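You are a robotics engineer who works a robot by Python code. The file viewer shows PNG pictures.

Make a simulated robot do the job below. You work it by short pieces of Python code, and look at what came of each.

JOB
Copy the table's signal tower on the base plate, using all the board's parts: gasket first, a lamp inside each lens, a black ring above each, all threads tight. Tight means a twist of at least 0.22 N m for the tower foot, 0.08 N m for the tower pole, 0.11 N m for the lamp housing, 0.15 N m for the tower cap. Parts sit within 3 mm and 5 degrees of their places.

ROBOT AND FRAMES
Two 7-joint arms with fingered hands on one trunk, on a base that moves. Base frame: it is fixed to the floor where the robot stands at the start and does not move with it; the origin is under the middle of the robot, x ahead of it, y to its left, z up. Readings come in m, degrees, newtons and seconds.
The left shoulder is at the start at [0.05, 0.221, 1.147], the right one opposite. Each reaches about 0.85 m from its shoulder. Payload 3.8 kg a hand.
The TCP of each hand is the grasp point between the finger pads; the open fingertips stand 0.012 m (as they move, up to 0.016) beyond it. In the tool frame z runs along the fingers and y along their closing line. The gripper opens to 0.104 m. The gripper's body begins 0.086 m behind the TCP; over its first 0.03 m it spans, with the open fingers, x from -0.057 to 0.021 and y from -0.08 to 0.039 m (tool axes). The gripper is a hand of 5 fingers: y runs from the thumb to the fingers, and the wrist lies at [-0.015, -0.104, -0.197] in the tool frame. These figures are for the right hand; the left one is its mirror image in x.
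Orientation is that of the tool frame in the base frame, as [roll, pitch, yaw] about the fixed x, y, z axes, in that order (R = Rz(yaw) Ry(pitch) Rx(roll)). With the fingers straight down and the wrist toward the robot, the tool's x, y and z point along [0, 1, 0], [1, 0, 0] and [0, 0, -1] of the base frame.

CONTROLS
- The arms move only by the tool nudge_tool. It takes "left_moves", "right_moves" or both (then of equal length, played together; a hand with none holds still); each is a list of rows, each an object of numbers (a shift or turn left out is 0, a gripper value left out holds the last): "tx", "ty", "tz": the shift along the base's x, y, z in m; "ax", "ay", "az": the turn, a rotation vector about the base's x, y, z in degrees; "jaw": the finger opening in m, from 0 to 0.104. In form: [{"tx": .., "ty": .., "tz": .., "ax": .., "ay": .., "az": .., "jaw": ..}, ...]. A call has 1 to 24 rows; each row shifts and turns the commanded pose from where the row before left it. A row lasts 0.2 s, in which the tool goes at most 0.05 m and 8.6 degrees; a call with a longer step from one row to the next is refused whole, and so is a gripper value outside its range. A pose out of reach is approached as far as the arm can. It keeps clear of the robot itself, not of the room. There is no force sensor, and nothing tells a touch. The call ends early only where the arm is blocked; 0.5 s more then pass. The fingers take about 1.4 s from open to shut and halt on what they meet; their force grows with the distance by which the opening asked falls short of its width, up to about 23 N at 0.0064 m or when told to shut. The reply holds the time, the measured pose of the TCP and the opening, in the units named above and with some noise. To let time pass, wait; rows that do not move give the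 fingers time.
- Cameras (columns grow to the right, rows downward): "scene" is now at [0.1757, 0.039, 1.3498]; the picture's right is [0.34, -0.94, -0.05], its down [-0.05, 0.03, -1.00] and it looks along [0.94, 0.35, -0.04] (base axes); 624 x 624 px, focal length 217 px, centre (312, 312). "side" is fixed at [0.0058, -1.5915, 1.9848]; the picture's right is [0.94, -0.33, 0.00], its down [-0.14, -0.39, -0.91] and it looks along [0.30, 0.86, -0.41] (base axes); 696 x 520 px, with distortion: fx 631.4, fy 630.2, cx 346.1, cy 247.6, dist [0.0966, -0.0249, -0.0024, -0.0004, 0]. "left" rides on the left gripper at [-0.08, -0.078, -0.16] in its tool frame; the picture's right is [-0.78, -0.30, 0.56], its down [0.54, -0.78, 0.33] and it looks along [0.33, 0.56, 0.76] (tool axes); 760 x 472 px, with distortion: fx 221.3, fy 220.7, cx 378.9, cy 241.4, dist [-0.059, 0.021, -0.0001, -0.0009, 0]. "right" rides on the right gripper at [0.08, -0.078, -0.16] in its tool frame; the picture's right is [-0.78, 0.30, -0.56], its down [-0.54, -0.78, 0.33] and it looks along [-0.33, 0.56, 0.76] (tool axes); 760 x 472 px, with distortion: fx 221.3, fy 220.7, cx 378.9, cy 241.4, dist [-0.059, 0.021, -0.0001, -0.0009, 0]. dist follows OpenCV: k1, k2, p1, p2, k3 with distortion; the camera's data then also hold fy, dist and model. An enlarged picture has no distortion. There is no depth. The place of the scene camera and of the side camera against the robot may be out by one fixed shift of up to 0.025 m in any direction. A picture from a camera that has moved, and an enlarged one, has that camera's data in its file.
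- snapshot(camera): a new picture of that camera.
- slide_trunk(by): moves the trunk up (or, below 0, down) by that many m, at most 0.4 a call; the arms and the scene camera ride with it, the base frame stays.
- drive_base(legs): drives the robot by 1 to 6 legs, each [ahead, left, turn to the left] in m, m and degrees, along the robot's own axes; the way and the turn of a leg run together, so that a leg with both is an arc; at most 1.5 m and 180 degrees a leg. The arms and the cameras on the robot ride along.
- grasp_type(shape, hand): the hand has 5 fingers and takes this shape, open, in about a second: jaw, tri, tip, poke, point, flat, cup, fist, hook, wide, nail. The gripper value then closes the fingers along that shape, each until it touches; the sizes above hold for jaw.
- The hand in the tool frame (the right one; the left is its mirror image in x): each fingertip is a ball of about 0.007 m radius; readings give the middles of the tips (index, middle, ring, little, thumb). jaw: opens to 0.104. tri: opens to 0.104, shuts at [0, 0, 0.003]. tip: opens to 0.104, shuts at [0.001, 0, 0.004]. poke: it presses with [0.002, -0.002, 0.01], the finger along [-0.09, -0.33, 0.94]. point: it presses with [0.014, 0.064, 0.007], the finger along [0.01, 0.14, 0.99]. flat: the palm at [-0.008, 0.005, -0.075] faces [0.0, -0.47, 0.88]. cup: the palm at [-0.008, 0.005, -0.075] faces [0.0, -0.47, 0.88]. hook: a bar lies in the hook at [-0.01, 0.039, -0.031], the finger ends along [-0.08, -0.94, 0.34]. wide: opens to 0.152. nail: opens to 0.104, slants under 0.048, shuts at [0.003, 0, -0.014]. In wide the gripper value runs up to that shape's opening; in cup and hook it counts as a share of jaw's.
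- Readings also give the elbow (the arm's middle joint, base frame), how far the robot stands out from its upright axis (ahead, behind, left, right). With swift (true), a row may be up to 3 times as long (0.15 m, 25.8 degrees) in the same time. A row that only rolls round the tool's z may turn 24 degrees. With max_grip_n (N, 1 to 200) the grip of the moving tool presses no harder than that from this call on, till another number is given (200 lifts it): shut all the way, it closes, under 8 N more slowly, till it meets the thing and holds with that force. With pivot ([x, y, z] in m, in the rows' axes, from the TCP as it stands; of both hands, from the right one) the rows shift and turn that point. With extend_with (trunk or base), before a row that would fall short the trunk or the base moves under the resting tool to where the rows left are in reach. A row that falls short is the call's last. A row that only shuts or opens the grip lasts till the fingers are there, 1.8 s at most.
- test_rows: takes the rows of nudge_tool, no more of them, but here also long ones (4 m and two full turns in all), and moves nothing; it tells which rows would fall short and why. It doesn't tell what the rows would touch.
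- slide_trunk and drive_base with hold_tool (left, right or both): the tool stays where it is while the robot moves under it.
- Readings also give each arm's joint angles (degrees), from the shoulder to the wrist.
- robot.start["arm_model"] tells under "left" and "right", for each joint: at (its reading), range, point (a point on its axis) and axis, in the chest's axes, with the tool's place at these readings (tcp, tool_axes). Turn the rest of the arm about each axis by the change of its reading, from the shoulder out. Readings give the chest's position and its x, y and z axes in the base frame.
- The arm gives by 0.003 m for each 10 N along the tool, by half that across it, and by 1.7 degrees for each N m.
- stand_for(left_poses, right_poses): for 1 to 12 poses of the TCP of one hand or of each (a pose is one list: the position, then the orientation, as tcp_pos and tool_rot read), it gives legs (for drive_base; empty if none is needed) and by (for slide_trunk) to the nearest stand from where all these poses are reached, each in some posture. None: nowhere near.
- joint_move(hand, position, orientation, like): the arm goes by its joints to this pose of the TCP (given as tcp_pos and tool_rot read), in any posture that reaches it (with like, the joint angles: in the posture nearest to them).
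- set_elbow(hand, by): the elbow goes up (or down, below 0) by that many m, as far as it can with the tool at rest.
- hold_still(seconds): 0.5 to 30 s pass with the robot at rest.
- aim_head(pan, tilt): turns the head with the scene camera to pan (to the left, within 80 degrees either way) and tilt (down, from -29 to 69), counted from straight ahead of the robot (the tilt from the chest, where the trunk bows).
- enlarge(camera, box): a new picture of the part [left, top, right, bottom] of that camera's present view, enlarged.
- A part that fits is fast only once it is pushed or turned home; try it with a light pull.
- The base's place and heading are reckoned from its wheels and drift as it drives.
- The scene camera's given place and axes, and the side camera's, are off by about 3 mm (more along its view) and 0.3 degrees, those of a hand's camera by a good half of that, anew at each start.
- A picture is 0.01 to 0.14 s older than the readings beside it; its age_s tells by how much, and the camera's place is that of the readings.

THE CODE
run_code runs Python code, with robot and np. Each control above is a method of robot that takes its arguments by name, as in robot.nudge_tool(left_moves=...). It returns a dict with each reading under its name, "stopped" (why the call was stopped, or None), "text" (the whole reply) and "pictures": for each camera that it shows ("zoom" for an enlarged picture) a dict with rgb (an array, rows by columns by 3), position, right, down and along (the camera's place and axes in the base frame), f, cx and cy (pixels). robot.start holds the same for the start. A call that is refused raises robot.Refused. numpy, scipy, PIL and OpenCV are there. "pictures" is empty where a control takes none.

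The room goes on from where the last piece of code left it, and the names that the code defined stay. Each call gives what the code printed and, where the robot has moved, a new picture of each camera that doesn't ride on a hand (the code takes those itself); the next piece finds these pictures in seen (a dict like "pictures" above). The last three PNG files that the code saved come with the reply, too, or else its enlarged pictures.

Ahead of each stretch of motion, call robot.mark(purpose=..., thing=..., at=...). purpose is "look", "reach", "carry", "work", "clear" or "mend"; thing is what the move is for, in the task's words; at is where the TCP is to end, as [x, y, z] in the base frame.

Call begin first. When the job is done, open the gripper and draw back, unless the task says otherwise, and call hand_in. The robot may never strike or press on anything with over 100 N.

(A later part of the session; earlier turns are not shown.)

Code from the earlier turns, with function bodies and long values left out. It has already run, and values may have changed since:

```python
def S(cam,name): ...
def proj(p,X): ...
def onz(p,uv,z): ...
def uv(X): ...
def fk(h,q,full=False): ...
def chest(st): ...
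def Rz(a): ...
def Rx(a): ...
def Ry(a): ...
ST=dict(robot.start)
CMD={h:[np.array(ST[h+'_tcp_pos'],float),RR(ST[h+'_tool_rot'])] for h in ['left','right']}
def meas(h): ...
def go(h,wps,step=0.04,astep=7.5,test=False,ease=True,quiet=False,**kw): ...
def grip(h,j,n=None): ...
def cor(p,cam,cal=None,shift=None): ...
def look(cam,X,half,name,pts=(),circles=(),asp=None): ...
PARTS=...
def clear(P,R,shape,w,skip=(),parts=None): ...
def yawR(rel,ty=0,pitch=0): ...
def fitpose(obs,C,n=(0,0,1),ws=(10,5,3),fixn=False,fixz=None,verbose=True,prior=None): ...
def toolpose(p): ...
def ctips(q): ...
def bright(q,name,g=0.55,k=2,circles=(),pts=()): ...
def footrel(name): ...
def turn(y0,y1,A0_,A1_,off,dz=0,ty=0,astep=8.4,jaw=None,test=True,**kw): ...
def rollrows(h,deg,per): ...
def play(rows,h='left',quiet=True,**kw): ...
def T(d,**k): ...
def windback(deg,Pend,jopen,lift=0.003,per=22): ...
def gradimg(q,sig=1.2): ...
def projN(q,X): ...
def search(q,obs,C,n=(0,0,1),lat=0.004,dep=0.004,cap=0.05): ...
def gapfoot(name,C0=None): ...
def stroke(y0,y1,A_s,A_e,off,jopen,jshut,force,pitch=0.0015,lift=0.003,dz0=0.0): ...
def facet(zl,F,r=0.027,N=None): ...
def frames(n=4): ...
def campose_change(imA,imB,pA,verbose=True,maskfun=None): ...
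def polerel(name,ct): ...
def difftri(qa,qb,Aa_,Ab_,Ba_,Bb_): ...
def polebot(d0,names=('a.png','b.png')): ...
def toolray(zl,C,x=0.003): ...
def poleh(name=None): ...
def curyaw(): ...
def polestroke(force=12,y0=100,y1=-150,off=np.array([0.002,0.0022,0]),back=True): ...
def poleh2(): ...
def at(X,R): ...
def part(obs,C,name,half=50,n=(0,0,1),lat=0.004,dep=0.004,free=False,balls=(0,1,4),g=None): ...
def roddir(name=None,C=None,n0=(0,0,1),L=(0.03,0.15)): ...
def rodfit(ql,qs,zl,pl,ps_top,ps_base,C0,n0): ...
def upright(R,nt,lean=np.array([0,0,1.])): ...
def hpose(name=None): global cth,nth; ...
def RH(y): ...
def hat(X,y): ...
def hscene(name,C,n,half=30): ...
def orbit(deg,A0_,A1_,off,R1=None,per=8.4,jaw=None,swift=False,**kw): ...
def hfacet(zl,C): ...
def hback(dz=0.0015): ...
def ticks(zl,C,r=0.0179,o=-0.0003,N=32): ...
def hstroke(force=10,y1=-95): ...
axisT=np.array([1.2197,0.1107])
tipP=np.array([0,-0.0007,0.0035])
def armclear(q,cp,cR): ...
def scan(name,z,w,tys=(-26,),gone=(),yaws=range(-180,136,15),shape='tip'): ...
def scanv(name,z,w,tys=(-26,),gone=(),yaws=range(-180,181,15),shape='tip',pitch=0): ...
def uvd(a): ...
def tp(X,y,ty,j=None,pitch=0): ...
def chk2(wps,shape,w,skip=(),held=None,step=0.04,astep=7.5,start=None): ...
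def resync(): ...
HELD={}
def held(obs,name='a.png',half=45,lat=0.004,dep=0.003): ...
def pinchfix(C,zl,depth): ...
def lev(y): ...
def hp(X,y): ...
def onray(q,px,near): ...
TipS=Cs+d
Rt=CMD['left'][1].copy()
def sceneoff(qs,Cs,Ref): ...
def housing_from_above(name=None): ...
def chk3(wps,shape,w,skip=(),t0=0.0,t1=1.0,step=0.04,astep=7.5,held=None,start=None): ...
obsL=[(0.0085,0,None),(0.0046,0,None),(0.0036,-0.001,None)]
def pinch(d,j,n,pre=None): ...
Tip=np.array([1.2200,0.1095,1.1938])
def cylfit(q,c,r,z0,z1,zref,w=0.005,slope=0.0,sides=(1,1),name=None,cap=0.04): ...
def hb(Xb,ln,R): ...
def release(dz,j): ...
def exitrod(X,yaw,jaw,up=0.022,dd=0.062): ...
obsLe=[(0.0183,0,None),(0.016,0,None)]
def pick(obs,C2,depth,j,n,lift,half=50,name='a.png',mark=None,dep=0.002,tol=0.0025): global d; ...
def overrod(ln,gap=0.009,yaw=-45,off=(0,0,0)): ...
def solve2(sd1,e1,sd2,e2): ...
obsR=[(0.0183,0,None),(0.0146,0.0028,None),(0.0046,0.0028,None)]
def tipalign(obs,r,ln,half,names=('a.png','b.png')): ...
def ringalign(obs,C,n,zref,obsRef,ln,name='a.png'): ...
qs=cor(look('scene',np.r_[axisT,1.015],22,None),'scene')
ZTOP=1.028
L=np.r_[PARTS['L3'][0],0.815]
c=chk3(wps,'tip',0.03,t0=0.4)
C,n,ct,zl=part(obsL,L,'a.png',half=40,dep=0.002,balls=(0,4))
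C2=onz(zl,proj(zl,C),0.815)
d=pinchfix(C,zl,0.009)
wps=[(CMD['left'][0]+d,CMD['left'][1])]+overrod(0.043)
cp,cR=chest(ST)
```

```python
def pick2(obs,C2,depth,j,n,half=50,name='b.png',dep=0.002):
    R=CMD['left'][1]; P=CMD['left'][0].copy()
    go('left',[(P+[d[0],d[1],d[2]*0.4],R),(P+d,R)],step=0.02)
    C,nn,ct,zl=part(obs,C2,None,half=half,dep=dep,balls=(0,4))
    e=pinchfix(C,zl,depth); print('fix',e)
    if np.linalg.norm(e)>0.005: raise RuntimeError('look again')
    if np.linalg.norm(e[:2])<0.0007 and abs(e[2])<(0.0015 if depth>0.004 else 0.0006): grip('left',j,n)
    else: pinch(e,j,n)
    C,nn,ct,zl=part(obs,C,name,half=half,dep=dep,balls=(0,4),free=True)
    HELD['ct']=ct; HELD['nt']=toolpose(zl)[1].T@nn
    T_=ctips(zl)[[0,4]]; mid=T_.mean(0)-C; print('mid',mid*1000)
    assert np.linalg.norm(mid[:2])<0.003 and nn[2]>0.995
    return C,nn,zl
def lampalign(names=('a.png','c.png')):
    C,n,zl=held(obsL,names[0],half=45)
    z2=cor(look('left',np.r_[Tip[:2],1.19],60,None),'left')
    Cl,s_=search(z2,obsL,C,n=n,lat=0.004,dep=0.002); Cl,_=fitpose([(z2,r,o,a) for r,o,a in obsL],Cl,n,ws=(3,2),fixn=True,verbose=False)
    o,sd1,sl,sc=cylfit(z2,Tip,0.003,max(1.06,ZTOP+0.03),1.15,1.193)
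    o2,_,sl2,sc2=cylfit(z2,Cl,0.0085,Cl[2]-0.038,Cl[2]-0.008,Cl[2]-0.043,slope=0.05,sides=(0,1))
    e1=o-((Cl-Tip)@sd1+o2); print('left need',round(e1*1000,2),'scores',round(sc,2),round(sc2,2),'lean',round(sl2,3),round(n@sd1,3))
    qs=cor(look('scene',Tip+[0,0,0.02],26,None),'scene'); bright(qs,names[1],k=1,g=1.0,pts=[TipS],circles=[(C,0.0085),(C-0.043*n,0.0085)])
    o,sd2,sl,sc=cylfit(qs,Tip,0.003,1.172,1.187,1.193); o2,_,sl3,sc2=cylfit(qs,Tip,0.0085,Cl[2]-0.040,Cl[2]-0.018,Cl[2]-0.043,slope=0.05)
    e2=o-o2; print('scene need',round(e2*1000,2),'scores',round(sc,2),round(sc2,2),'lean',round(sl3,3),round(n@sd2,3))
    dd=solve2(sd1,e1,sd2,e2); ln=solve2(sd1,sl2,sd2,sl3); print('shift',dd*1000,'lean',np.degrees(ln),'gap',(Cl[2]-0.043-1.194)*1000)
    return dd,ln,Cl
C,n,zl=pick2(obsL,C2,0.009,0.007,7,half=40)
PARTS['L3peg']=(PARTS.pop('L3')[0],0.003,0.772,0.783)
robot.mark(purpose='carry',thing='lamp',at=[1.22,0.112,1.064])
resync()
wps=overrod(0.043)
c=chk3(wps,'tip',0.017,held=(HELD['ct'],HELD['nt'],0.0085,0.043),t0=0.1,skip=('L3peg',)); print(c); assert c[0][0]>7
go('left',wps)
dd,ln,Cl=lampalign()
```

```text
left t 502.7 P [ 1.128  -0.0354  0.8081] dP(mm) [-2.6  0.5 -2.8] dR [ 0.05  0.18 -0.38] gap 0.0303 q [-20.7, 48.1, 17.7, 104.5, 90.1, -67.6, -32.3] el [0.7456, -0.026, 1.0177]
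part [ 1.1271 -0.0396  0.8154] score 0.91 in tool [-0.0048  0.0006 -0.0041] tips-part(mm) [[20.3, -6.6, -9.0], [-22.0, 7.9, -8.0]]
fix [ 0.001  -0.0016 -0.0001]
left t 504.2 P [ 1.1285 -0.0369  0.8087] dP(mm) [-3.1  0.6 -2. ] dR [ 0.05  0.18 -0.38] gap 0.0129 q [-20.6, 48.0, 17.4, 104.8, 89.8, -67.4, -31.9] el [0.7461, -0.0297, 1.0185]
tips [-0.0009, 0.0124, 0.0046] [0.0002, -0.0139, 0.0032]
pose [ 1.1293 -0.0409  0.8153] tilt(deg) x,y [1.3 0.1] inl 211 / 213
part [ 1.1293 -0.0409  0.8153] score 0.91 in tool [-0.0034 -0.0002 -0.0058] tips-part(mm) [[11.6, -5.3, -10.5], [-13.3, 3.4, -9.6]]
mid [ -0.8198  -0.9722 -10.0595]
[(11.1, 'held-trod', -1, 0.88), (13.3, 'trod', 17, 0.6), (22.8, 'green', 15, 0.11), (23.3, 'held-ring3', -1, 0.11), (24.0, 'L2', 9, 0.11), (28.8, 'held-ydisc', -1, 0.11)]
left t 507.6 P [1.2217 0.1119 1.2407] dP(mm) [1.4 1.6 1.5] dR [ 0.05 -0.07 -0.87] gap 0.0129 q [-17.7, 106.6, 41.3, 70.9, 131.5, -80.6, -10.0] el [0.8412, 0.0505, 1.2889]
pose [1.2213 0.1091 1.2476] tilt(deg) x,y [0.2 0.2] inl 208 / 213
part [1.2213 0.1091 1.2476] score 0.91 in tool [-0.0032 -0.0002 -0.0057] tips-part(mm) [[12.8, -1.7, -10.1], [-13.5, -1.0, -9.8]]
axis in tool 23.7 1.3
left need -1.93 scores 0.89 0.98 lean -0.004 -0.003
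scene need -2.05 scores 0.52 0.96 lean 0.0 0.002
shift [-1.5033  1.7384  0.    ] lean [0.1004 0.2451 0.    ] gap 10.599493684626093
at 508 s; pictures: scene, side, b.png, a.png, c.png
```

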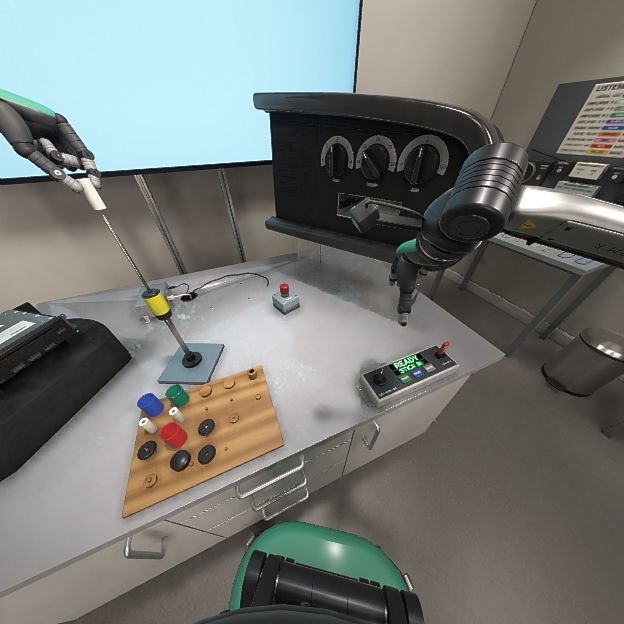

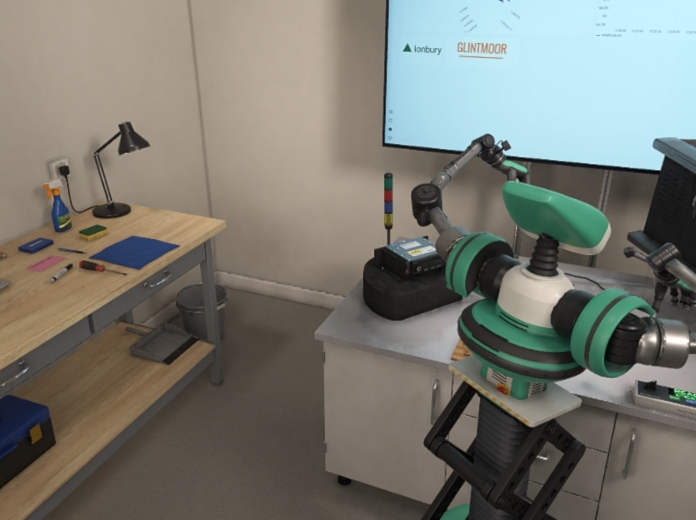

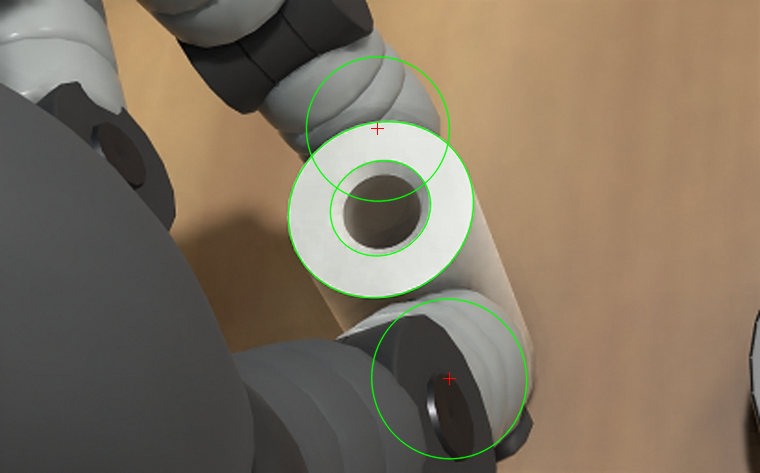

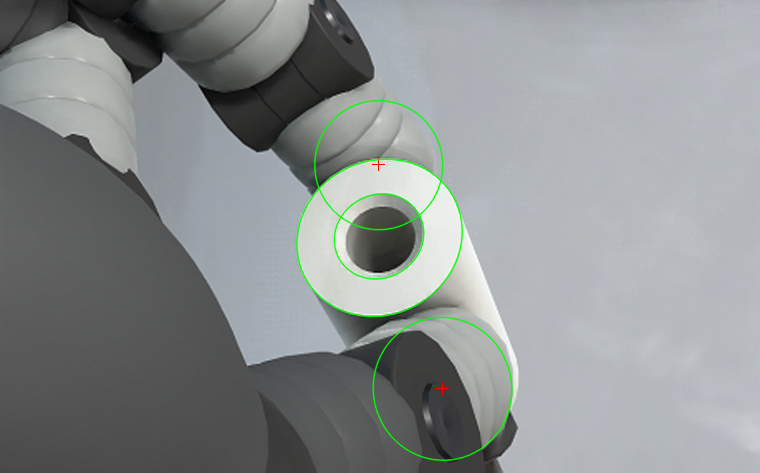

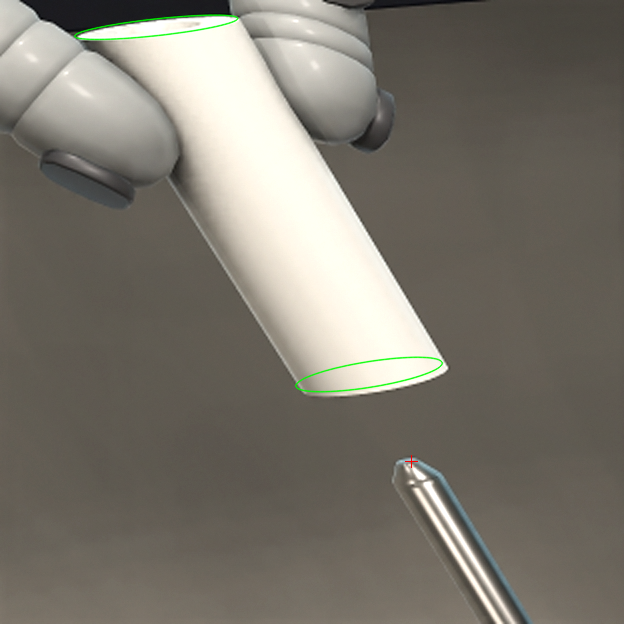

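```python
def thread(obs,dd,down,half,ztop_end,step=0.015,name='a.png'):
    """correct, slide over the tip, see that the part kept its place in the fingers, go down to ztop_end"""
    P=CMD['left'][0].copy(); R1=CMD['left'][1]; ct0=HELD['ct'].copy(); nt0=HELD['nt'].copy()
    go('left',[(P+dd+[0,0,-0.004],R1),(P+dd+[0,0,-down],R1)],step=0.007)
    C,n,zl=held(obs,name,half=half)
    sl=np.linalg.norm(HELD['ct']-ct0); an=np.degrees(np.linalg.norm(HELD['nt']-nt0)); print('slip mm',round(sl*1000,1),'turn',round(an,1))
    assert sl<0.0025 and an<4
    P=CMD['left'][0].copy()
    go('left',[(P+[0,0,ztop_end-C[2]],R1)],step=step)
    return held(obs,name,half=half)
C,n,zl=thread(obsL,dd,0.032,45,ZTOP+0.043+0.001)
qs=cor(look('scene',np.r_[axisT,1.045],24,None),'scene'); bright(qs,'b.png',k=1,g=1.0)
```

```text
left t 509.1 P [1.2198 0.1137 1.2077] dP(mm) [1.  1.6 0.5] dR [ 0.16 -0.16 -0.73] gap 0.0129 q [-17.7, 102.7, 39.9, 74.6, 129.2, -78.1, -10.6] el [0.8348, 0.0588, 1.273]
pose [1.2209 0.1127 1.2145] tilt(deg) x,y [0.3 1.1] inl 213 / 214
part [1.2209 0.1127 1.2145] score 0.91 in tool [-0.0031 -0.0002 -0.0059] tips-part(mm) [[12.9, -1.8, -10.2], [-13.5, -1.1, -9.9]]
axis in tool 22.7 1.5
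slip mm 0.2 turn 1.0
left t 511.7 P [1.2184 0.113  1.0645] dP(mm) [-0.4  0.9 -0.1] dR [ 0.16 -0.16 -0.73] gap 0.0129 q [-22.2, 91.1, 31.8, 84.3, 123.7, -64.9, -16.6] el [0.8102, 0.065, 1.2073]
pose [1.219  0.1109 1.0714] tilt(deg) x,y [0.2 0.5] inl 171 / 186
part [1.219  0.1109 1.0714] score 0.82 in tool [-0.0034 -0.0001 -0.0057] tips-part(mm) [[12.7, -1.5, -10.2], [-14.4, -2.1, -9.6]]
axis in tool 23.4 1.4
at 512 s; pictures: scene, side, a.png, b.png
```

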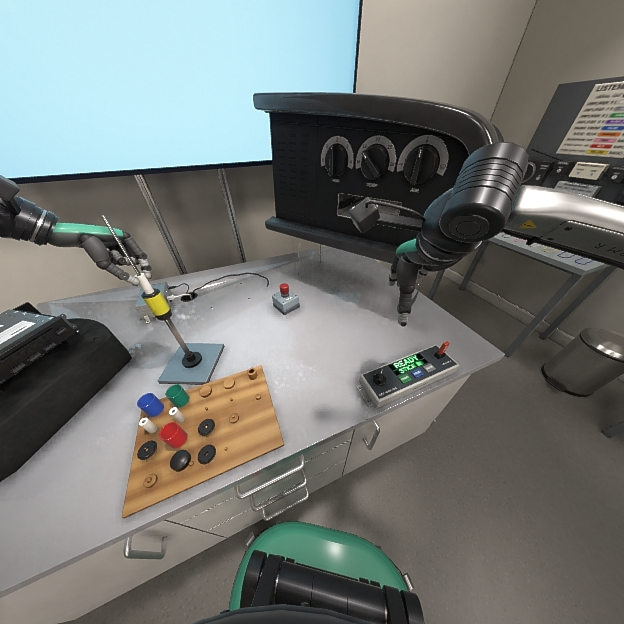

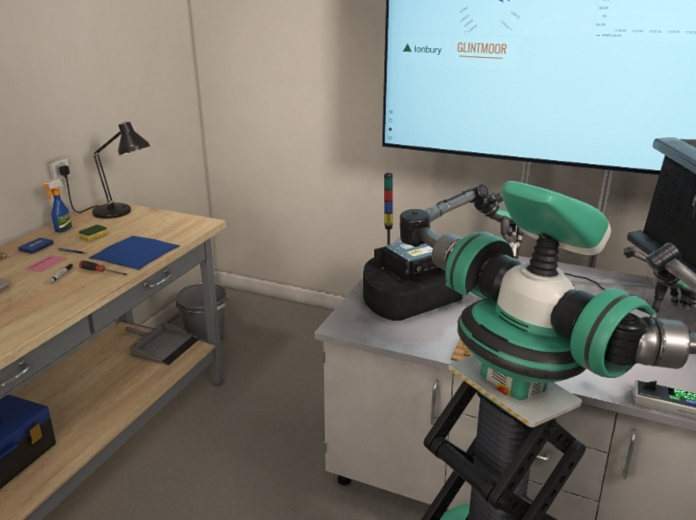

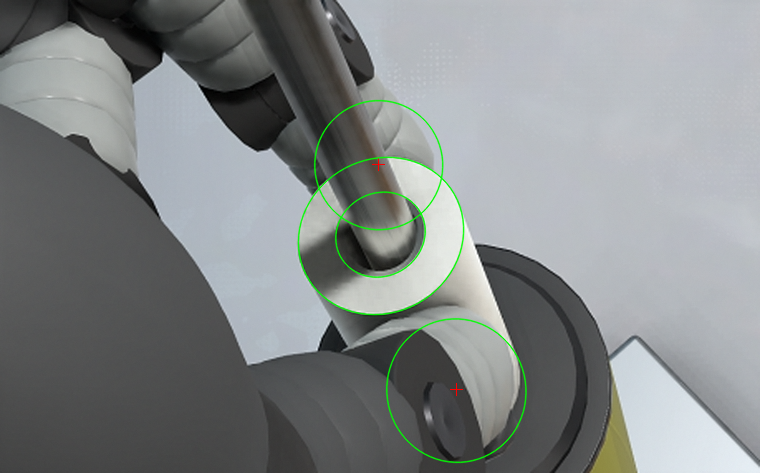

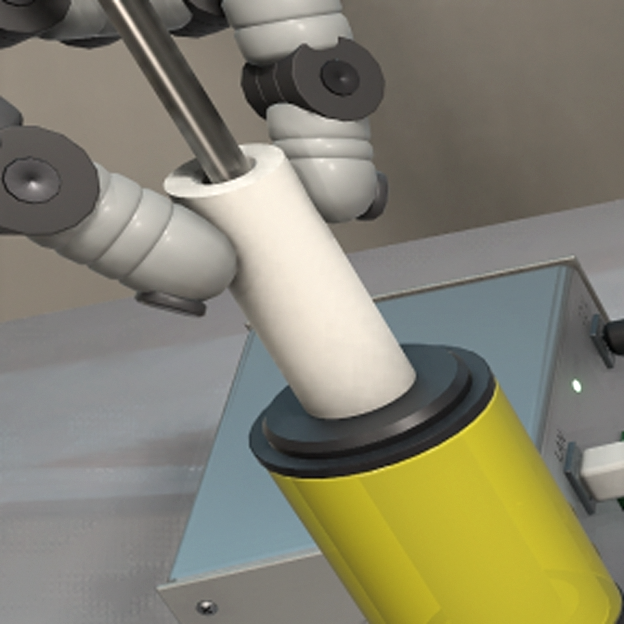

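```python
robot.mark(purpose='clear',thing='lamp',at=(CMD['left'][0]+0.065*uvd(75)+[0,0,0.012]).round(4).tolist())
grip('left',0.05)
PARTS['lampT']=(axisT.copy(),0.0085,1.028,1.071)
qa=cor(robot.enlarge(camera='scene',box=[0,280,200,480])['pictures']['zoom'],'scene'); bright(qa,'a.png',k=1,g=0.55)
qb=cor(robot.enlarge(camera='side',box=[340,215,490,335])['pictures']['zoom'],'side'); bright(qb,'b.png',k=1,g=0.55)
ql=cor(S('left','c.png'),'left'); bright(ql,'c.png',k=1.5,g=0.55)
```

```text
left t 513.3 P [1.2185 0.1133 1.0647] dP(mm) [-0.3  1.2  0.1] dR [ 0.26 -0.16 -0.73] gap 0.049 q [-22.2, 91.1, 31.9, 84.3, 123.7, -64.9, -16.6] el [0.8102, 0.065, 1.2073]
tips [[0.0006, 0.0317, 0.0036], [0.0086, -0.0038, -0.0478], [0.0248, -0.0064, -0.0556], [0.0356, -0.0076, -0.062], [0.0001, -0.0333, 0.0032]]
at 513 s; pictures: scene, side, a.png, b.png, c.png
```

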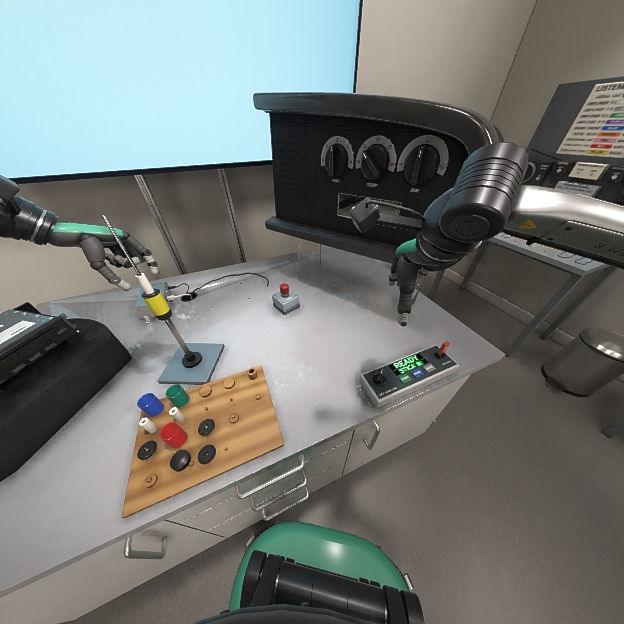

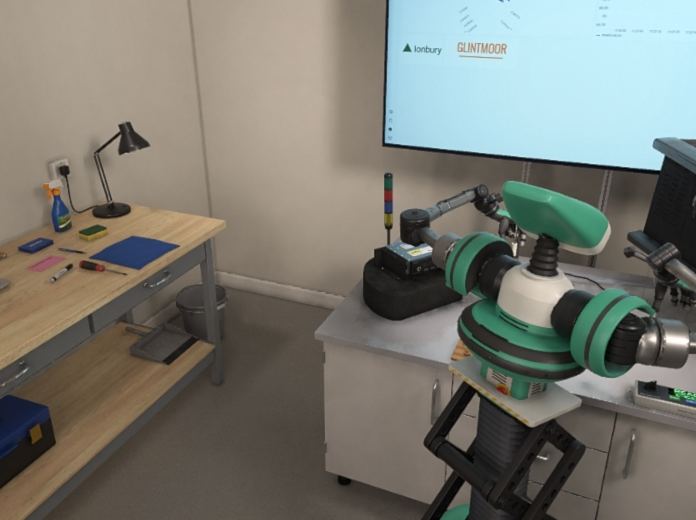

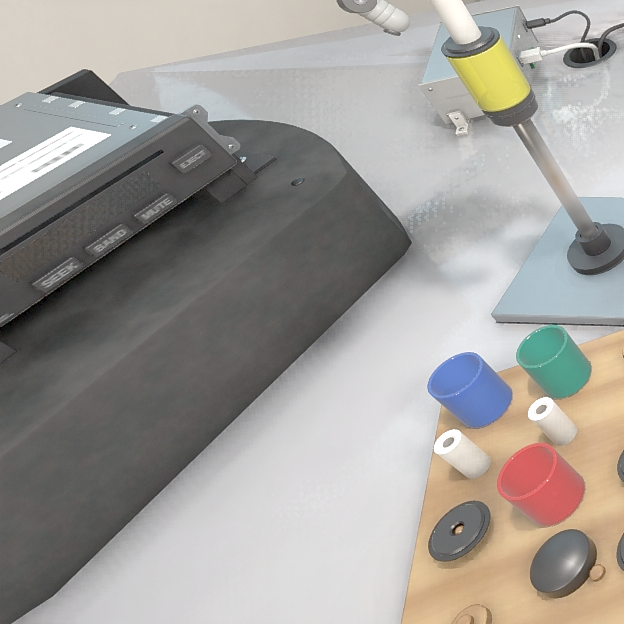

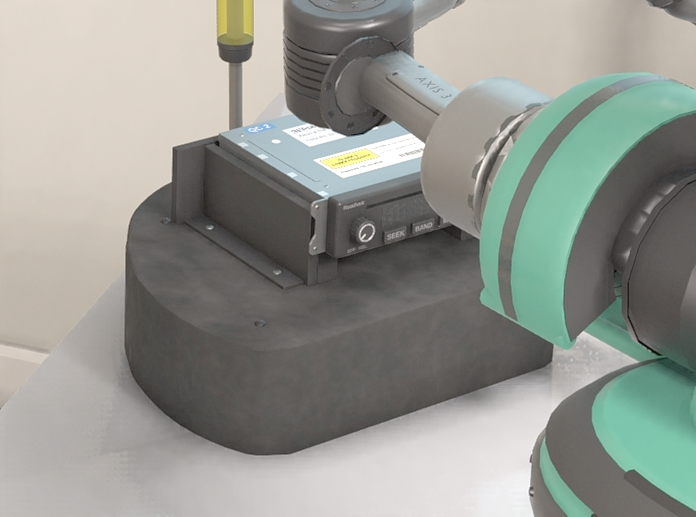

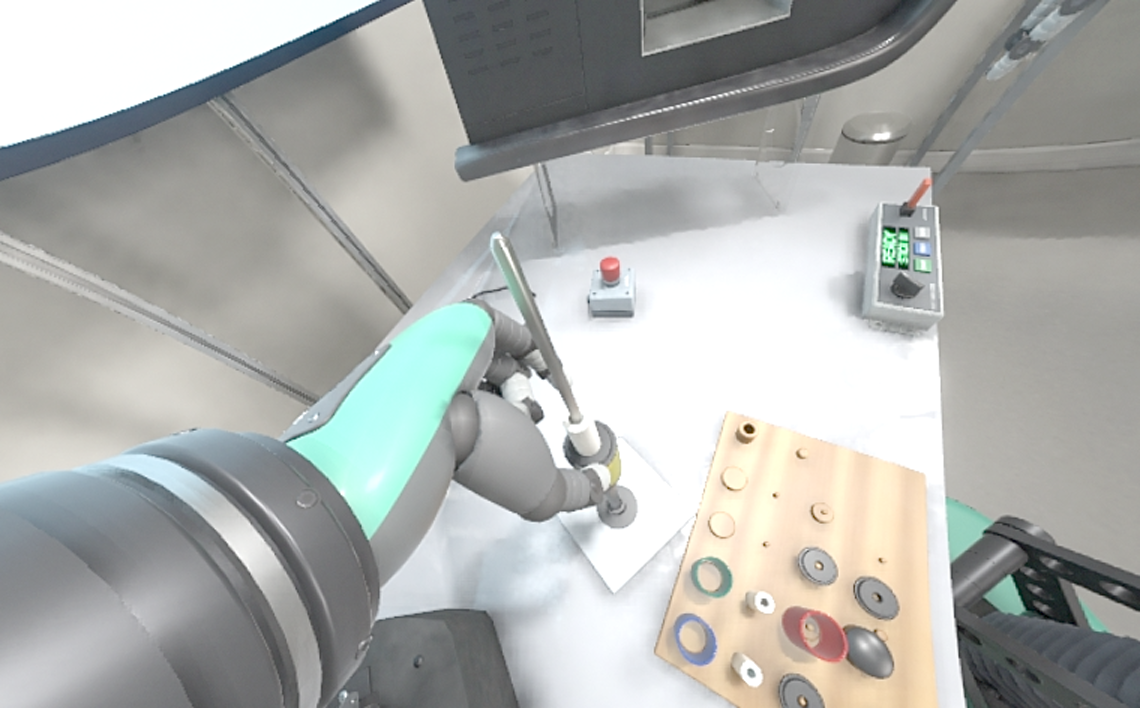

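```python
for px in [(411,243),(50,598)]: X=onz(qa,px,0.76); print('bottom',X,uv(X))
for px in [(285,455),(552,362)]: X=onz(qb,px,0.76); print('bottom side',X,uv(X))
Xb=onz(qb,(285,455),0.76)
for z in (0.84,0.85,0.86,0.87,0.88): print(z,uv(onz(qb,(275,348),z)),uv(onz(qa,(345,165),z)),uv(onz(ql,(488/1.5,612/1.5),z)))
# the radio's front: SEEK and BAND keys and its top edge
def tri2(q1,p1,q2,p2):
    a=np.array(q1['position']); b=np.array(q2['position']); u=onz(q1,p1,0.8)-a; v=onz(q2,p2,0.8)-b
    t=np.linalg.lstsq(np.stack([u,-v],1),b-a,rcond=None)[0]; return 0.5*(a+t[0]*u+b+t[1]*v),np.linalg.norm(a+t[0]*u-b-t[1]*v)
for p1,p2 in [((58,272),(395,234)),((108,240),(424,226))]:
    X,e=tri2(qa,p1,qb,p2); print('key',X,uv(X),e)
for z in (0.93,0.94,0.95): print('radio corner',uv(onz(qa,(185,114),z)),uv(onz(qb,(330,200),z)))
```

```text
bottom [1.1542 0.3129 0.76  ] [ 1.0082 -0.643   0.76  ]
bottom [0.8601 0.2417 0.76  ] [ 0.7576 -0.4735  0.76  ]
bottom side [0.8591 0.2428 0.76  ] [ 0.7577 -0.472   0.76  ]
bottom side [1.1548 0.3128 0.76  ] [ 1.0085 -0.6436  0.76  ]
0.84 [ 0.7952 -0.4475  0.84  ] [ 1.0542 -0.6184  0.84  ] [ 0.9755 -0.666   0.84  ]
0.85 [ 0.7777 -0.4531  0.85  ] [ 1.04   -0.6269  0.85  ] [ 0.9721 -0.6687  0.85  ]
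0.86 [ 0.7602 -0.4587  0.86  ] [ 1.0258 -0.6355  0.86  ] [ 0.9688 -0.6713  0.86  ]
0.87 [ 0.7427 -0.4643  0.87  ] [ 1.0116 -0.644   0.87  ] [ 0.9654 -0.674   0.87  ]
0.88 [ 0.7252 -0.4699  0.88  ] [ 0.9973 -0.6525  0.88  ] [ 0.9621 -0.6767  0.88  ]
key [0.9942 0.3249 0.9111] [ 0.9094 -0.5167  0.9111] 0.00104649369595037
key [1.0231 0.3267 0.9129] [ 0.9302 -0.5369  0.9129] 0.00012877461578584992
radio corner [ 1.0565 -0.5492  0.93  ] [ 0.914  -0.4551  0.93  ]
radio corner [ 1.0388 -0.5616  0.94  ] [ 0.8938 -0.4611  0.94  ]
radio corner [ 1.0212 -0.574   0.95  ] [ 0.8736 -0.4671  0.95  ]
at 513 s; pictures: none, as the robot has not moved
```

```python
Y=np.r_[PARTS['blue'][0],0.821]
for y in (-55,-50,-45,-40,-35): print(y,clear(*tp(Y-[0,0,0.010],y,-24),'tip',0.05,skip=('blue',)))
P0=CMD['left'][0].copy(); R0=CMD['left'][1]
wps=[(P0+[-0.004,0.02,0.004],R0),(P0+0.068*uvd(78)+[0,0,0.002],yawR(-45,-24)),(np.array([1.115,0.14,0.99]),yawR(-45,-24)),tp(Y+[0,0.005,0.07],-45,-24,0.05),tp(Y+[0,0,0.018],-45,-24,0.05)]
c=chk3(wps,'tip',0.05); print(c); assert c[0][0]>6
robot.mark(purpose='reach',thing='blue lens',at=tp(Y-[0,0,0.010],-45,-24)[0].round(4).tolist())
go('left',wps)
C,n,ct,zl=part(obsLe,Y,'a.png',half=55,dep=0.002,balls=(0,4))
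C2=onz(zl,proj(zl,C),0.821); print(C2)
d=pinchfix(C,zl,0.010); print(d)
```

```text
-55 [(11.2, 'green', 0), (24.0, 'L1', 7), (31.5, 'board', 7)]
-50 [(14.0, 'green', 0), (21.1, 'L1', 7), (31.5, 'board', 7)]
-45 [(16.9, 'green', 0), (18.3, 'L1', 7), (31.5, 'board', 7)]
-40 [(15.5, 'L1', 7), (19.8, 'green', 0), (31.5, 'board', 7)]
-35 [(12.7, 'L1', 7), (22.7, 'green', 0), (31.5, 'board', 7)]
[(8.7, 'trod', 19, 0.0), (10.8, 'lampT', 19, 0.0), (14.7, 'blue', 7, 0.87), (24.2, 'green', 0, 0.87), (26.4, 'L1', 7, 0.87), (28.8, 'stack', 7, 0.0)]
left t 516.2 P [1.0755 0.0846 0.8422] dP(mm) [1.5 3.9 0.8] dR [-0.03 -0.37 -0.47] gap 0.0492 q [-31.9, 63.7, 21.7, 75.5, 136.4, -69.2, -43.4] el [0.7384, 0.0179, 1.091]
part [1.0739 0.0787 0.8226] score 0.95 in tool [ 0.0129 -0.0033  0.0177] tips-part(mm) [[34.2, 5.2, 19.5], [-30.6, -0.4, 18.4]]
[1.0746 0.0782 0.821 ]
[-0.0019 -0.0021 -0.0291]
at 516 s; pictures: scene, side, a.png
```

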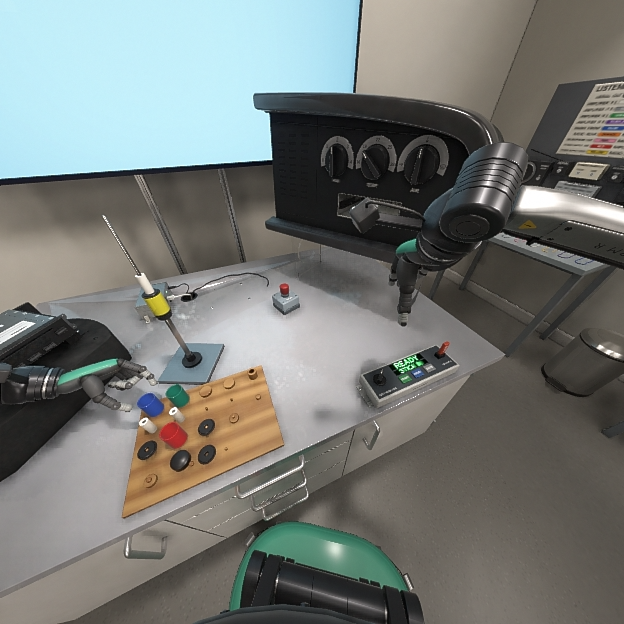

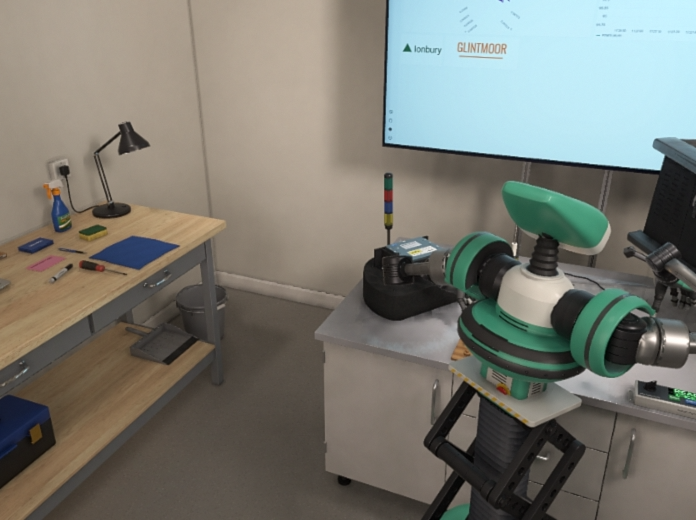

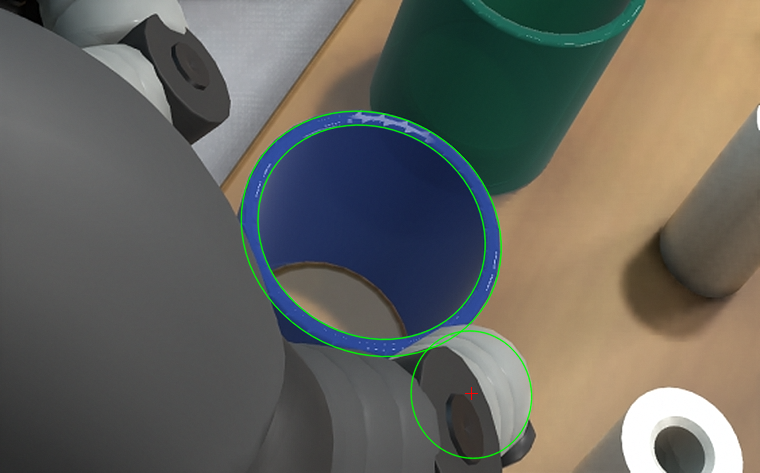

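```python
P,R=meas('left'); print(P,R)
print('wrist',P+R@np.array([0.015,-0.104,-0.197]),'camera',P+R@np.array([-0.085,-0.085,-0.17]))
cp,cR=chest(ST); print(cp+fk('left',np.array(ST['left_joint angles']),True)[2]@cR.T)
qa2=cor(robot.enlarge(camera='scene',box=[0,280,200,480])['pictures']['zoom'],'scene'); bright(qa2,'a.png',k=1,g=0.55)
qb2=cor(robot.enlarge(camera='side',box=[340,215,490,335])['pictures']['zoom'],'side'); bright(qb2,'b.png',k=1,g=0.55)
```

```text
[1.0755 0.0846 0.8422] [[-0.0387  0.996   0.0809]
 [ 0.6706  0.0859 -0.7368]
 [-0.7408  0.0258 -0.6712]]
wrist [0.9554 0.2309 0.9606] camera [0.9804 0.1456 1.0171]
[[ 0.8743 -0.2945  1.2015]
 [ 0.8564 -0.2279  1.2015]
 [ 0.8137 -0.1579  1.1704]
 [ 0.7396  0.0169  1.0892]
 [ 0.7946  0.0985  1.0424]
 [ 0.9548  0.2298  0.9597]
 [ 0.9913  0.2004  0.9311]]
at 516 s; pictures: a.png, b.png
```

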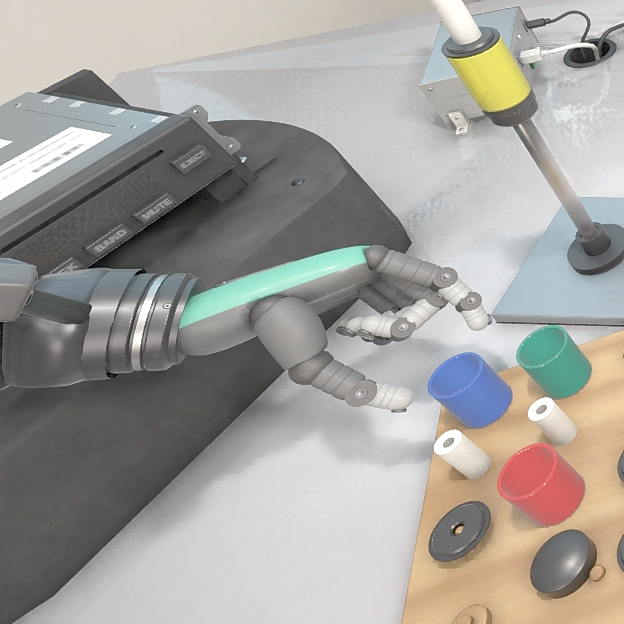

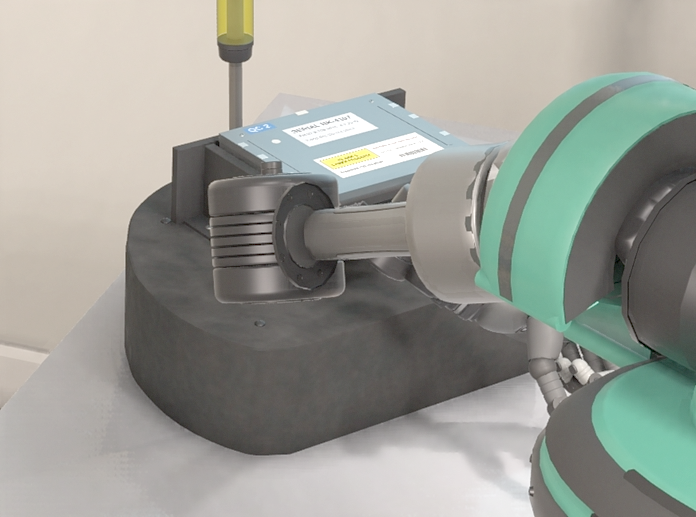

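```python
R0=np.array([[0,1,0],[1,0,0],[0,0,-1.]])
def ori2(yaw,ty=0,pitch=0,_R0=R0.copy()): return Rz(yaw)@_R0@Rx(pitch)@Ry(ty)
print(yawR(-45,-24),Rt)
import types
used={}
def names(co):
    s=set(co.co_names)
    for c_ in co.co_consts:
        if isinstance(c_,types.CodeType): s|=names(c_)
    return s
for k_,f_ in list(globals().items()):
    if isinstance(f_,types.FunctionType) and f_.__globals__ is globals():
        for g_ in names(f_.__code__):
            if g_ in globals() and not callable(globals()[g_]) and not isinstance(globals()[g_],types.ModuleType): used.setdefault(g_,[]).append(k_)
print({k:v[:4] for k,v in used.items()})
Xm=CMD['left'][0]+CMD['left'][1]@tipP
wps=[tp(Xm+[d[0],d[1],-0.006],-45,-26),tp(Xm+d,-45,-24)]
print(chk3(wps,'tip',0.05,step=0.02)); go('left',wps,step=0.02,test=True)
```

```text
[[-0.043   0.9989  0.0192]
 [ 0.9125  0.0471 -0.4063]
 [-0.4067  0.     -0.9135]] [[-0.0235  0.9977  0.063 ]
 [ 0.9129  0.0471 -0.4054]
 [-0.4075  0.048  -0.9119]]
{'robot': ['Z', 'S', 'go', 'grip'], 'U': ['uv', 'XY'], 'V': ['uv', 'XY'], 'ST': ['legs_end', 'upd', 'meas', 'show'], '_M': ['fk', 'ik', 'allik'], 'r_': ['ik', 'bundle', 'fitc', 'hookpose'], 'R0': ['ori'], 'rng_': ['allik'], 'CMD': ['sync', 'show', 'go', 'aim'], 'SHIFT': ['cor', 'bundle'], 'CAL': ['cor', 'bundle'], 'x': ['bundle', 'fitc', 'fitpose', 'fitpts'], 'th0': ['at_thumb'], 'Tt': ['at_thumb'], 'yawh': ['at_thumb'], 'dpull': ['at_thumb'], 'HELD': ['hb', 'held', 'lev', 'hp'], 'SH': ['hookpose'], 'DL': ['hookpose'], 'WR': ['hookpose'], 'CL': ['hookpose'], 'studP': ['hookpose', 'lit'], 'nk': ['lit'], 'lk_': ['lit'], 'TH': ['handfor'], 'PL': ['arc'], 'OBS': ['add'], 'SD': ['C0'], 'PARTS': ['clear', 'chk', 'scan', 'scanv'], 'c0': ['toolpose'], 'A0': ['toolpose'], 'Gf': ['footrel'], 'Gf2': ['footrel'],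 'ctf': ['footrel', 'gapfoot'], 'obsF2': ['gapfoot'], 'Dl': ['campose_change'], 'Kl': ['campose_change'], 'obsP': ['polerel', 'poleh'], 'Bt': ['polebot', 'poleh', 'poleh2'], 'obsB': ['polebot', 'poleh', 'poleh2'], 'axisP': ['poleh'], 'Atop': ['poleh', 'poleh2'], 'Ap': ['polestroke'], 'tipo': ['at', 'hstroke', 'hback'], 'obsH': ['hpose', 'hstroke', 'hback', 'housing_from_above'], 'cth': ['hpose', 'hat'], 'nth': ['hpose'], 'y_u': ['RH'], 'Ru': ['RH'], 'Ts': ['hscene'], 'Hax': ['hstroke', 'hback'], 'A_m': ['hstroke'], 'A_p': ['hback'], 'TY': ['hback'], 'axisT': ['armclear', 'housing_from_above', 'ringalign'], 'zRod': ['armclear'], 'tipP': ['scan', 'scanv', 'tp', 'pinchfix'], 'zSh': ['housing_from_above'], 'Tip': ['overrod', 'tipalign', 'ringalign', 'lampalign'], 'd': ['pick', 'pick2'], 'TipS': ['tipalign', 'lampalign'], 'ZTOP': ['tipalign', 'lampalign'], 'obsL': ['lampalign']}
[(4.3, 'blue', 19, 0.78), (15.4, 'green', 0, 0.64), (16.2, 'L1', 7, 0.71)]
6 every row is in reach
at 516 s; pictures: scene, side
```

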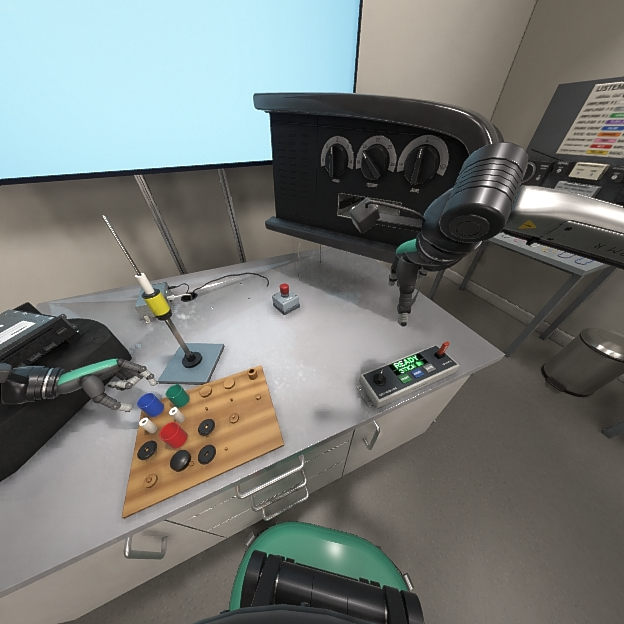

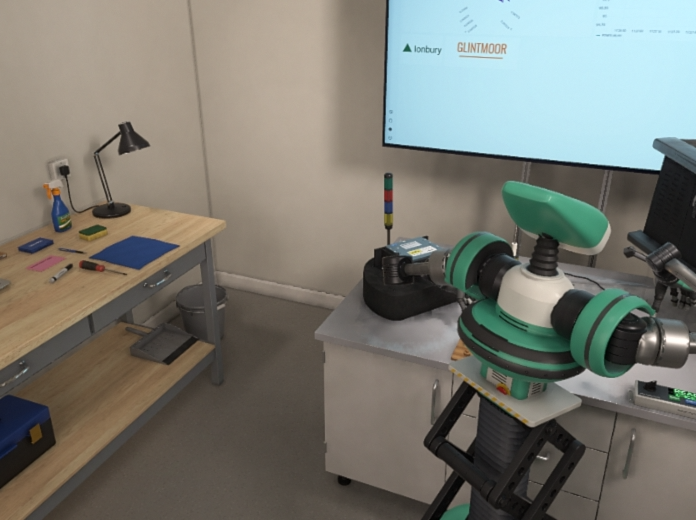

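```python
robot.mark(purpose='mend',thing='blue lens',at=tp(Xm+[d[0],d[1],-0.007],-45,-24)[0].round(4).tolist())
go('left',[tp(Xm+[d[0],d[1],-0.007],-45,-24)],step=0.02)
C,n,ct,zl=part(obsLe,Y,'a.png',half=55,dep=0.002,balls=(0,4))
C2=onz(zl,proj(zl,C),0.821); print(C2)
d=pinchfix(C,zl,0.010); print(d)
assert np.linalg.norm(d[:2])<0.005
robot.mark(purpose='reach',thing='blue lens',at=(CMD['left'][0]+d).round(4).tolist())
C,n,zl=pick2(obsLe,C2,0.010,0.027,7,half=55)
resync()
wps=overrod(0.049,gap=0.010)
print(chk3(wps,'tip',0.0366,held=(HELD['ct'],HELD['nt'],0.0183,0.049),t0=0.1,skip=('blue',)))
```

```text
left t 517.7 P [1.0723 0.0796 0.8368] dP(mm) [-0.   2.2  1.6] dR [ 0.21 -0.17 -0.42] gap 0.0492 q [-49.7, 59.6, 39.6, 97.8, 112.6, -53.6, -36.5] el [0.6966, 0.0019, 1.1101]
part [1.0737 0.078  0.8215] score 0.98 in tool [ 0.0063 -0.0001  0.0147] tips-part(mm) [[31.7, 0.5, 12.6], [-33.2, -2.3, 12.8]]
[1.0739 0.078  0.821 ]
[ 0.0006  0.0012 -0.0228]
left t 518.5 P [1.0737 0.081  0.8124] dP(mm) [ 0.8  2.4 -0. ] dR [ 0.   -0.09 -0.56] gap 0.0492 q [-45.8, 60.2, 33.5, 94.3, 113.7, -52.0, -39.7] el [0.7046, 0.0031, 1.1026]
part [1.0727 0.0793 0.8206] score 0.98 in tool [-0.0046 -0.001  -0.0065] tips-part(mm) [[32.6, 1.8, -11.3], [-32.3, -0.8, -10.8]]
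fix [-0.0003 -0.0001  0.001 ]
left t 519.7 P [1.0737 0.0809 0.8128] dP(mm) [0.8 2.3 0.4] dR [ 0.11 -0.18 -0.42] gap 0.0322 q [-45.9, 60.2, 33.6, 94.4, 113.6, -52.0, -39.6] el [0.7038, 0.0034, 1.0981]
tips [[0.0, 0.0208, 0.0041], [0.0092, -0.0047, -0.0503], [0.0247, -0.0063, -0.058], [0.0359, -0.0082, -0.0637], [-0.0003, -0.0246, 0.0029]]
pose [1.0717 0.0794 0.8216] tilt(deg) x,y [-0.1  0. ] inl 140 / 143
part [1.0717 0.0794 0.8216] score 0.98 in tool [-0.0046 -0.0019 -0.0072] tips-part(mm) [[22.8, 0.4, -12.2], [-22.6, -1.0, -11.1]]
mid [  0.086   -0.302  -11.6101]
[(12.1, 'held-trod', -1, 0.89), (20.3, 'green', 0, 0.1), (22.6, 'L1', 7, 0.1), (22.7, 'held-L1', -1, 0.1), (24.0, 'held-green', -1, 0.16), (34.1, 'trod', 14, 0.68)]
at 520 s; pictures: scene, side, a.png, b.png
```

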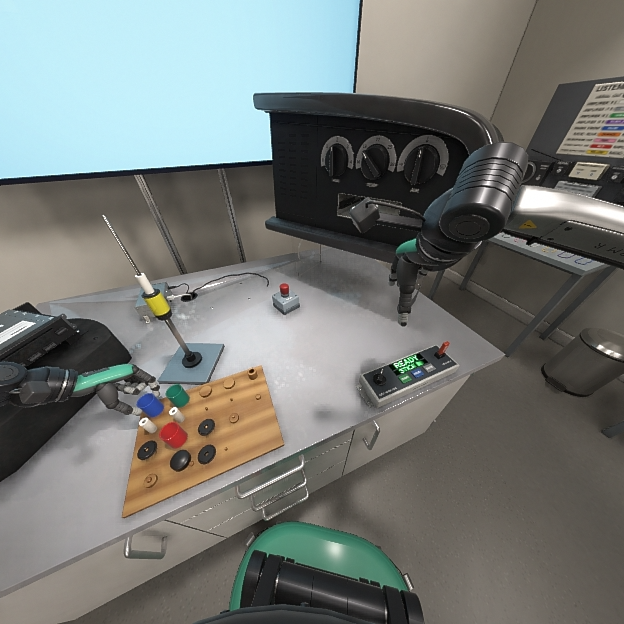

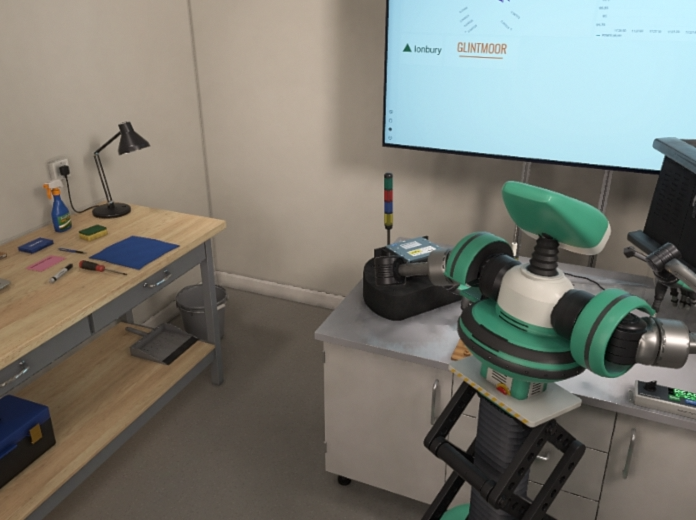

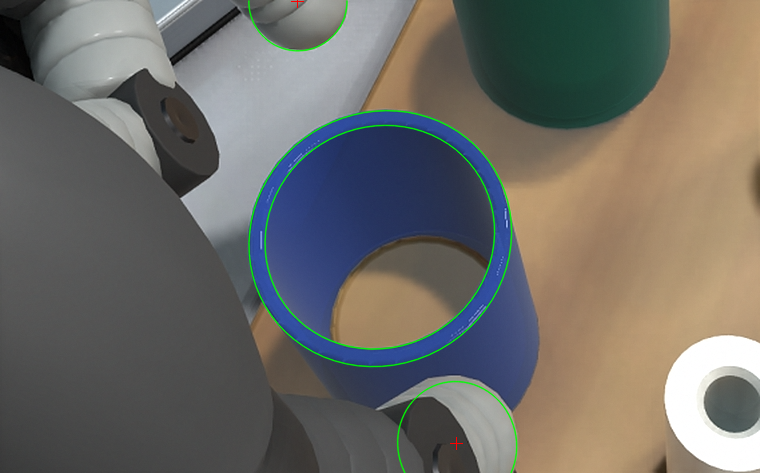

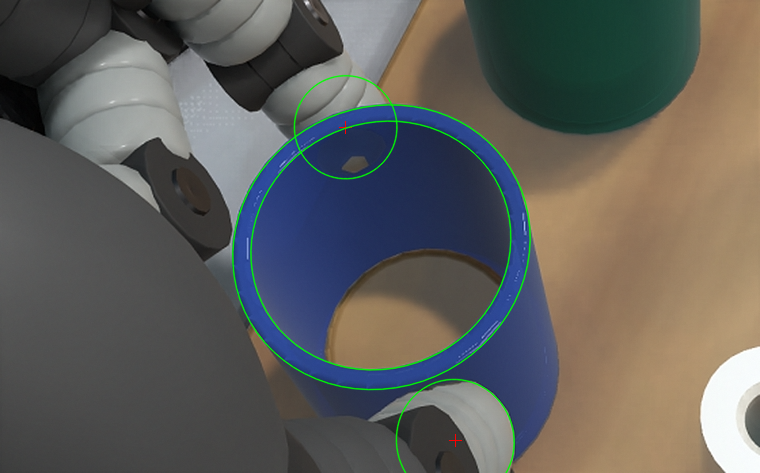

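```python
def lenscarry(name,zsp):
    robot.mark(purpose='carry',thing=name+' lens',at=[1.22,0.112,round(zsp+0.038,3)])
    go('left',wps)
    C,n,zl=held(obsLe,None,half=55)
    off=(C-0.049*n-Tip); print('lower end',off*1000)
    assert np.linalg.norm(off[:2])<0.005 and off[2]>0.002
    go('left',[hp(np.r_[1.2196,0.1103,zsp+0.007+0.049],-45)],step=0.025)
    return lensalign(zsp)
def lensalign(zsp):
    C,n,zl=held(obsLe,'a.png',half=55)
    qs=cor(look('scene',np.r_[axisT,zsp+0.022],28,None),'scene'); bright(qs,'b.png',k=1,g=0.8)
    zr1=min(C[2]+0.03,1.186); zr0=min(C[2]+0.003,zr1-0.012)
    o,sd1,sl,sc=cylfit(zl,axisT,0.003,zr0,zr1,zr0); e1=o-(C-0.049*n-np.r_[axisT,0])@sd1; print('left rod score',round(sc,2),'need',round(e1*1000,2))
    Cl,s_=search(zl,obsL[:2],np.r_[axisT,zsp+0.043],lat=0.004,dep=0.002); Cl,_=fitpose([(zl,r,o,a) for r,o,a in obsL[:2]],Cl,ws=(3,2),fixn=True,verbose=False); print('lamp - lens',(Cl-C)*1000)
    oh,sd2,sl,sc=cylfit(qs,axisT,0.0183,zsp-0.022,zsp-0.008,zsp); 
    ol,sd2,sl,sc2=cylfit(qs,axisT,0.0183,zsp+0.010,zsp+0.035,zsp+0.007,slope=0.02); print('scene below, held',round(oh*1000,2),round(ol*1000,2),round(sl,3),round(sc,2),round(sc2,2))
    dd=solve2(sd1,e1,sd2,oh-ol); dz=(Cl[2]+0.0036)-C[2]; print('shift',dd*1000,'down',dz*1000)
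    return dd,dz
PARTS['bdisc']=(PARTS.pop('blue')[0],0.0145,0.772,0.778)
dd,dz=lenscarry('blue',1.028)
```

```text
left t 523.2 P [1.2225 0.1094 1.2458] dP(mm) [ 0.6 -1.5  1.5] dR [ 0.08  0.03 -0.5 ] gap 0.0305 q [-40.5, 104.3, 73.2, 69.0, 121.6, -87.3, -5.5] el [0.8579, 0.0605, 1.2648]
pose [1.2213 0.1077 1.253 ] tilt(deg) x,y [ 0.3 -0.1] inl 141 / 144
part [1.2213 0.1077 1.253 ] score 0.98 in tool [-0.0042 -0.0013 -0.0072] tips-part(mm) [[22.1, -0.0, -11.9], [-22.4, -0.7, -11.7]]
axis in tool 24.5 0.5
lower end [ 1.0724 -1.6432 10.2137]
left t 525.3 P [1.2215 0.1107 1.0764] dP(mm) [ 0.6 -0.5  0.7] dR [ 0.16 -0.2  -0.47] gap 0.0301 q [-48.7, 91.3, 61.0, 84.1, 122.7, -67.2, -14.2] el [0.8142, 0.0644, 1.2086]
pose [1.221  0.1076 1.0834] tilt(deg) x,y [-0.6  0. ] inl 126 / 135
part [1.221  0.1076 1.0834] score 0.93 in tool [-0.0043 -0.0016 -0.0069] tips-part(mm) [[22.5, 0.2, -11.5], [-22.0, -0.5, -11.6]]
axis in tool 24.4 0.1
left rod score 0.92 need -2.33
lamp - lens [ -0.5882   3.0008 -12.1029]
scene below, held -0.05 2.0 -0.008 0.93 0.86
shift [-1.3396  2.1512  0.    ] down -8.502935107231213
at 525 s; pictures: scene, side, a.png, b.png
```

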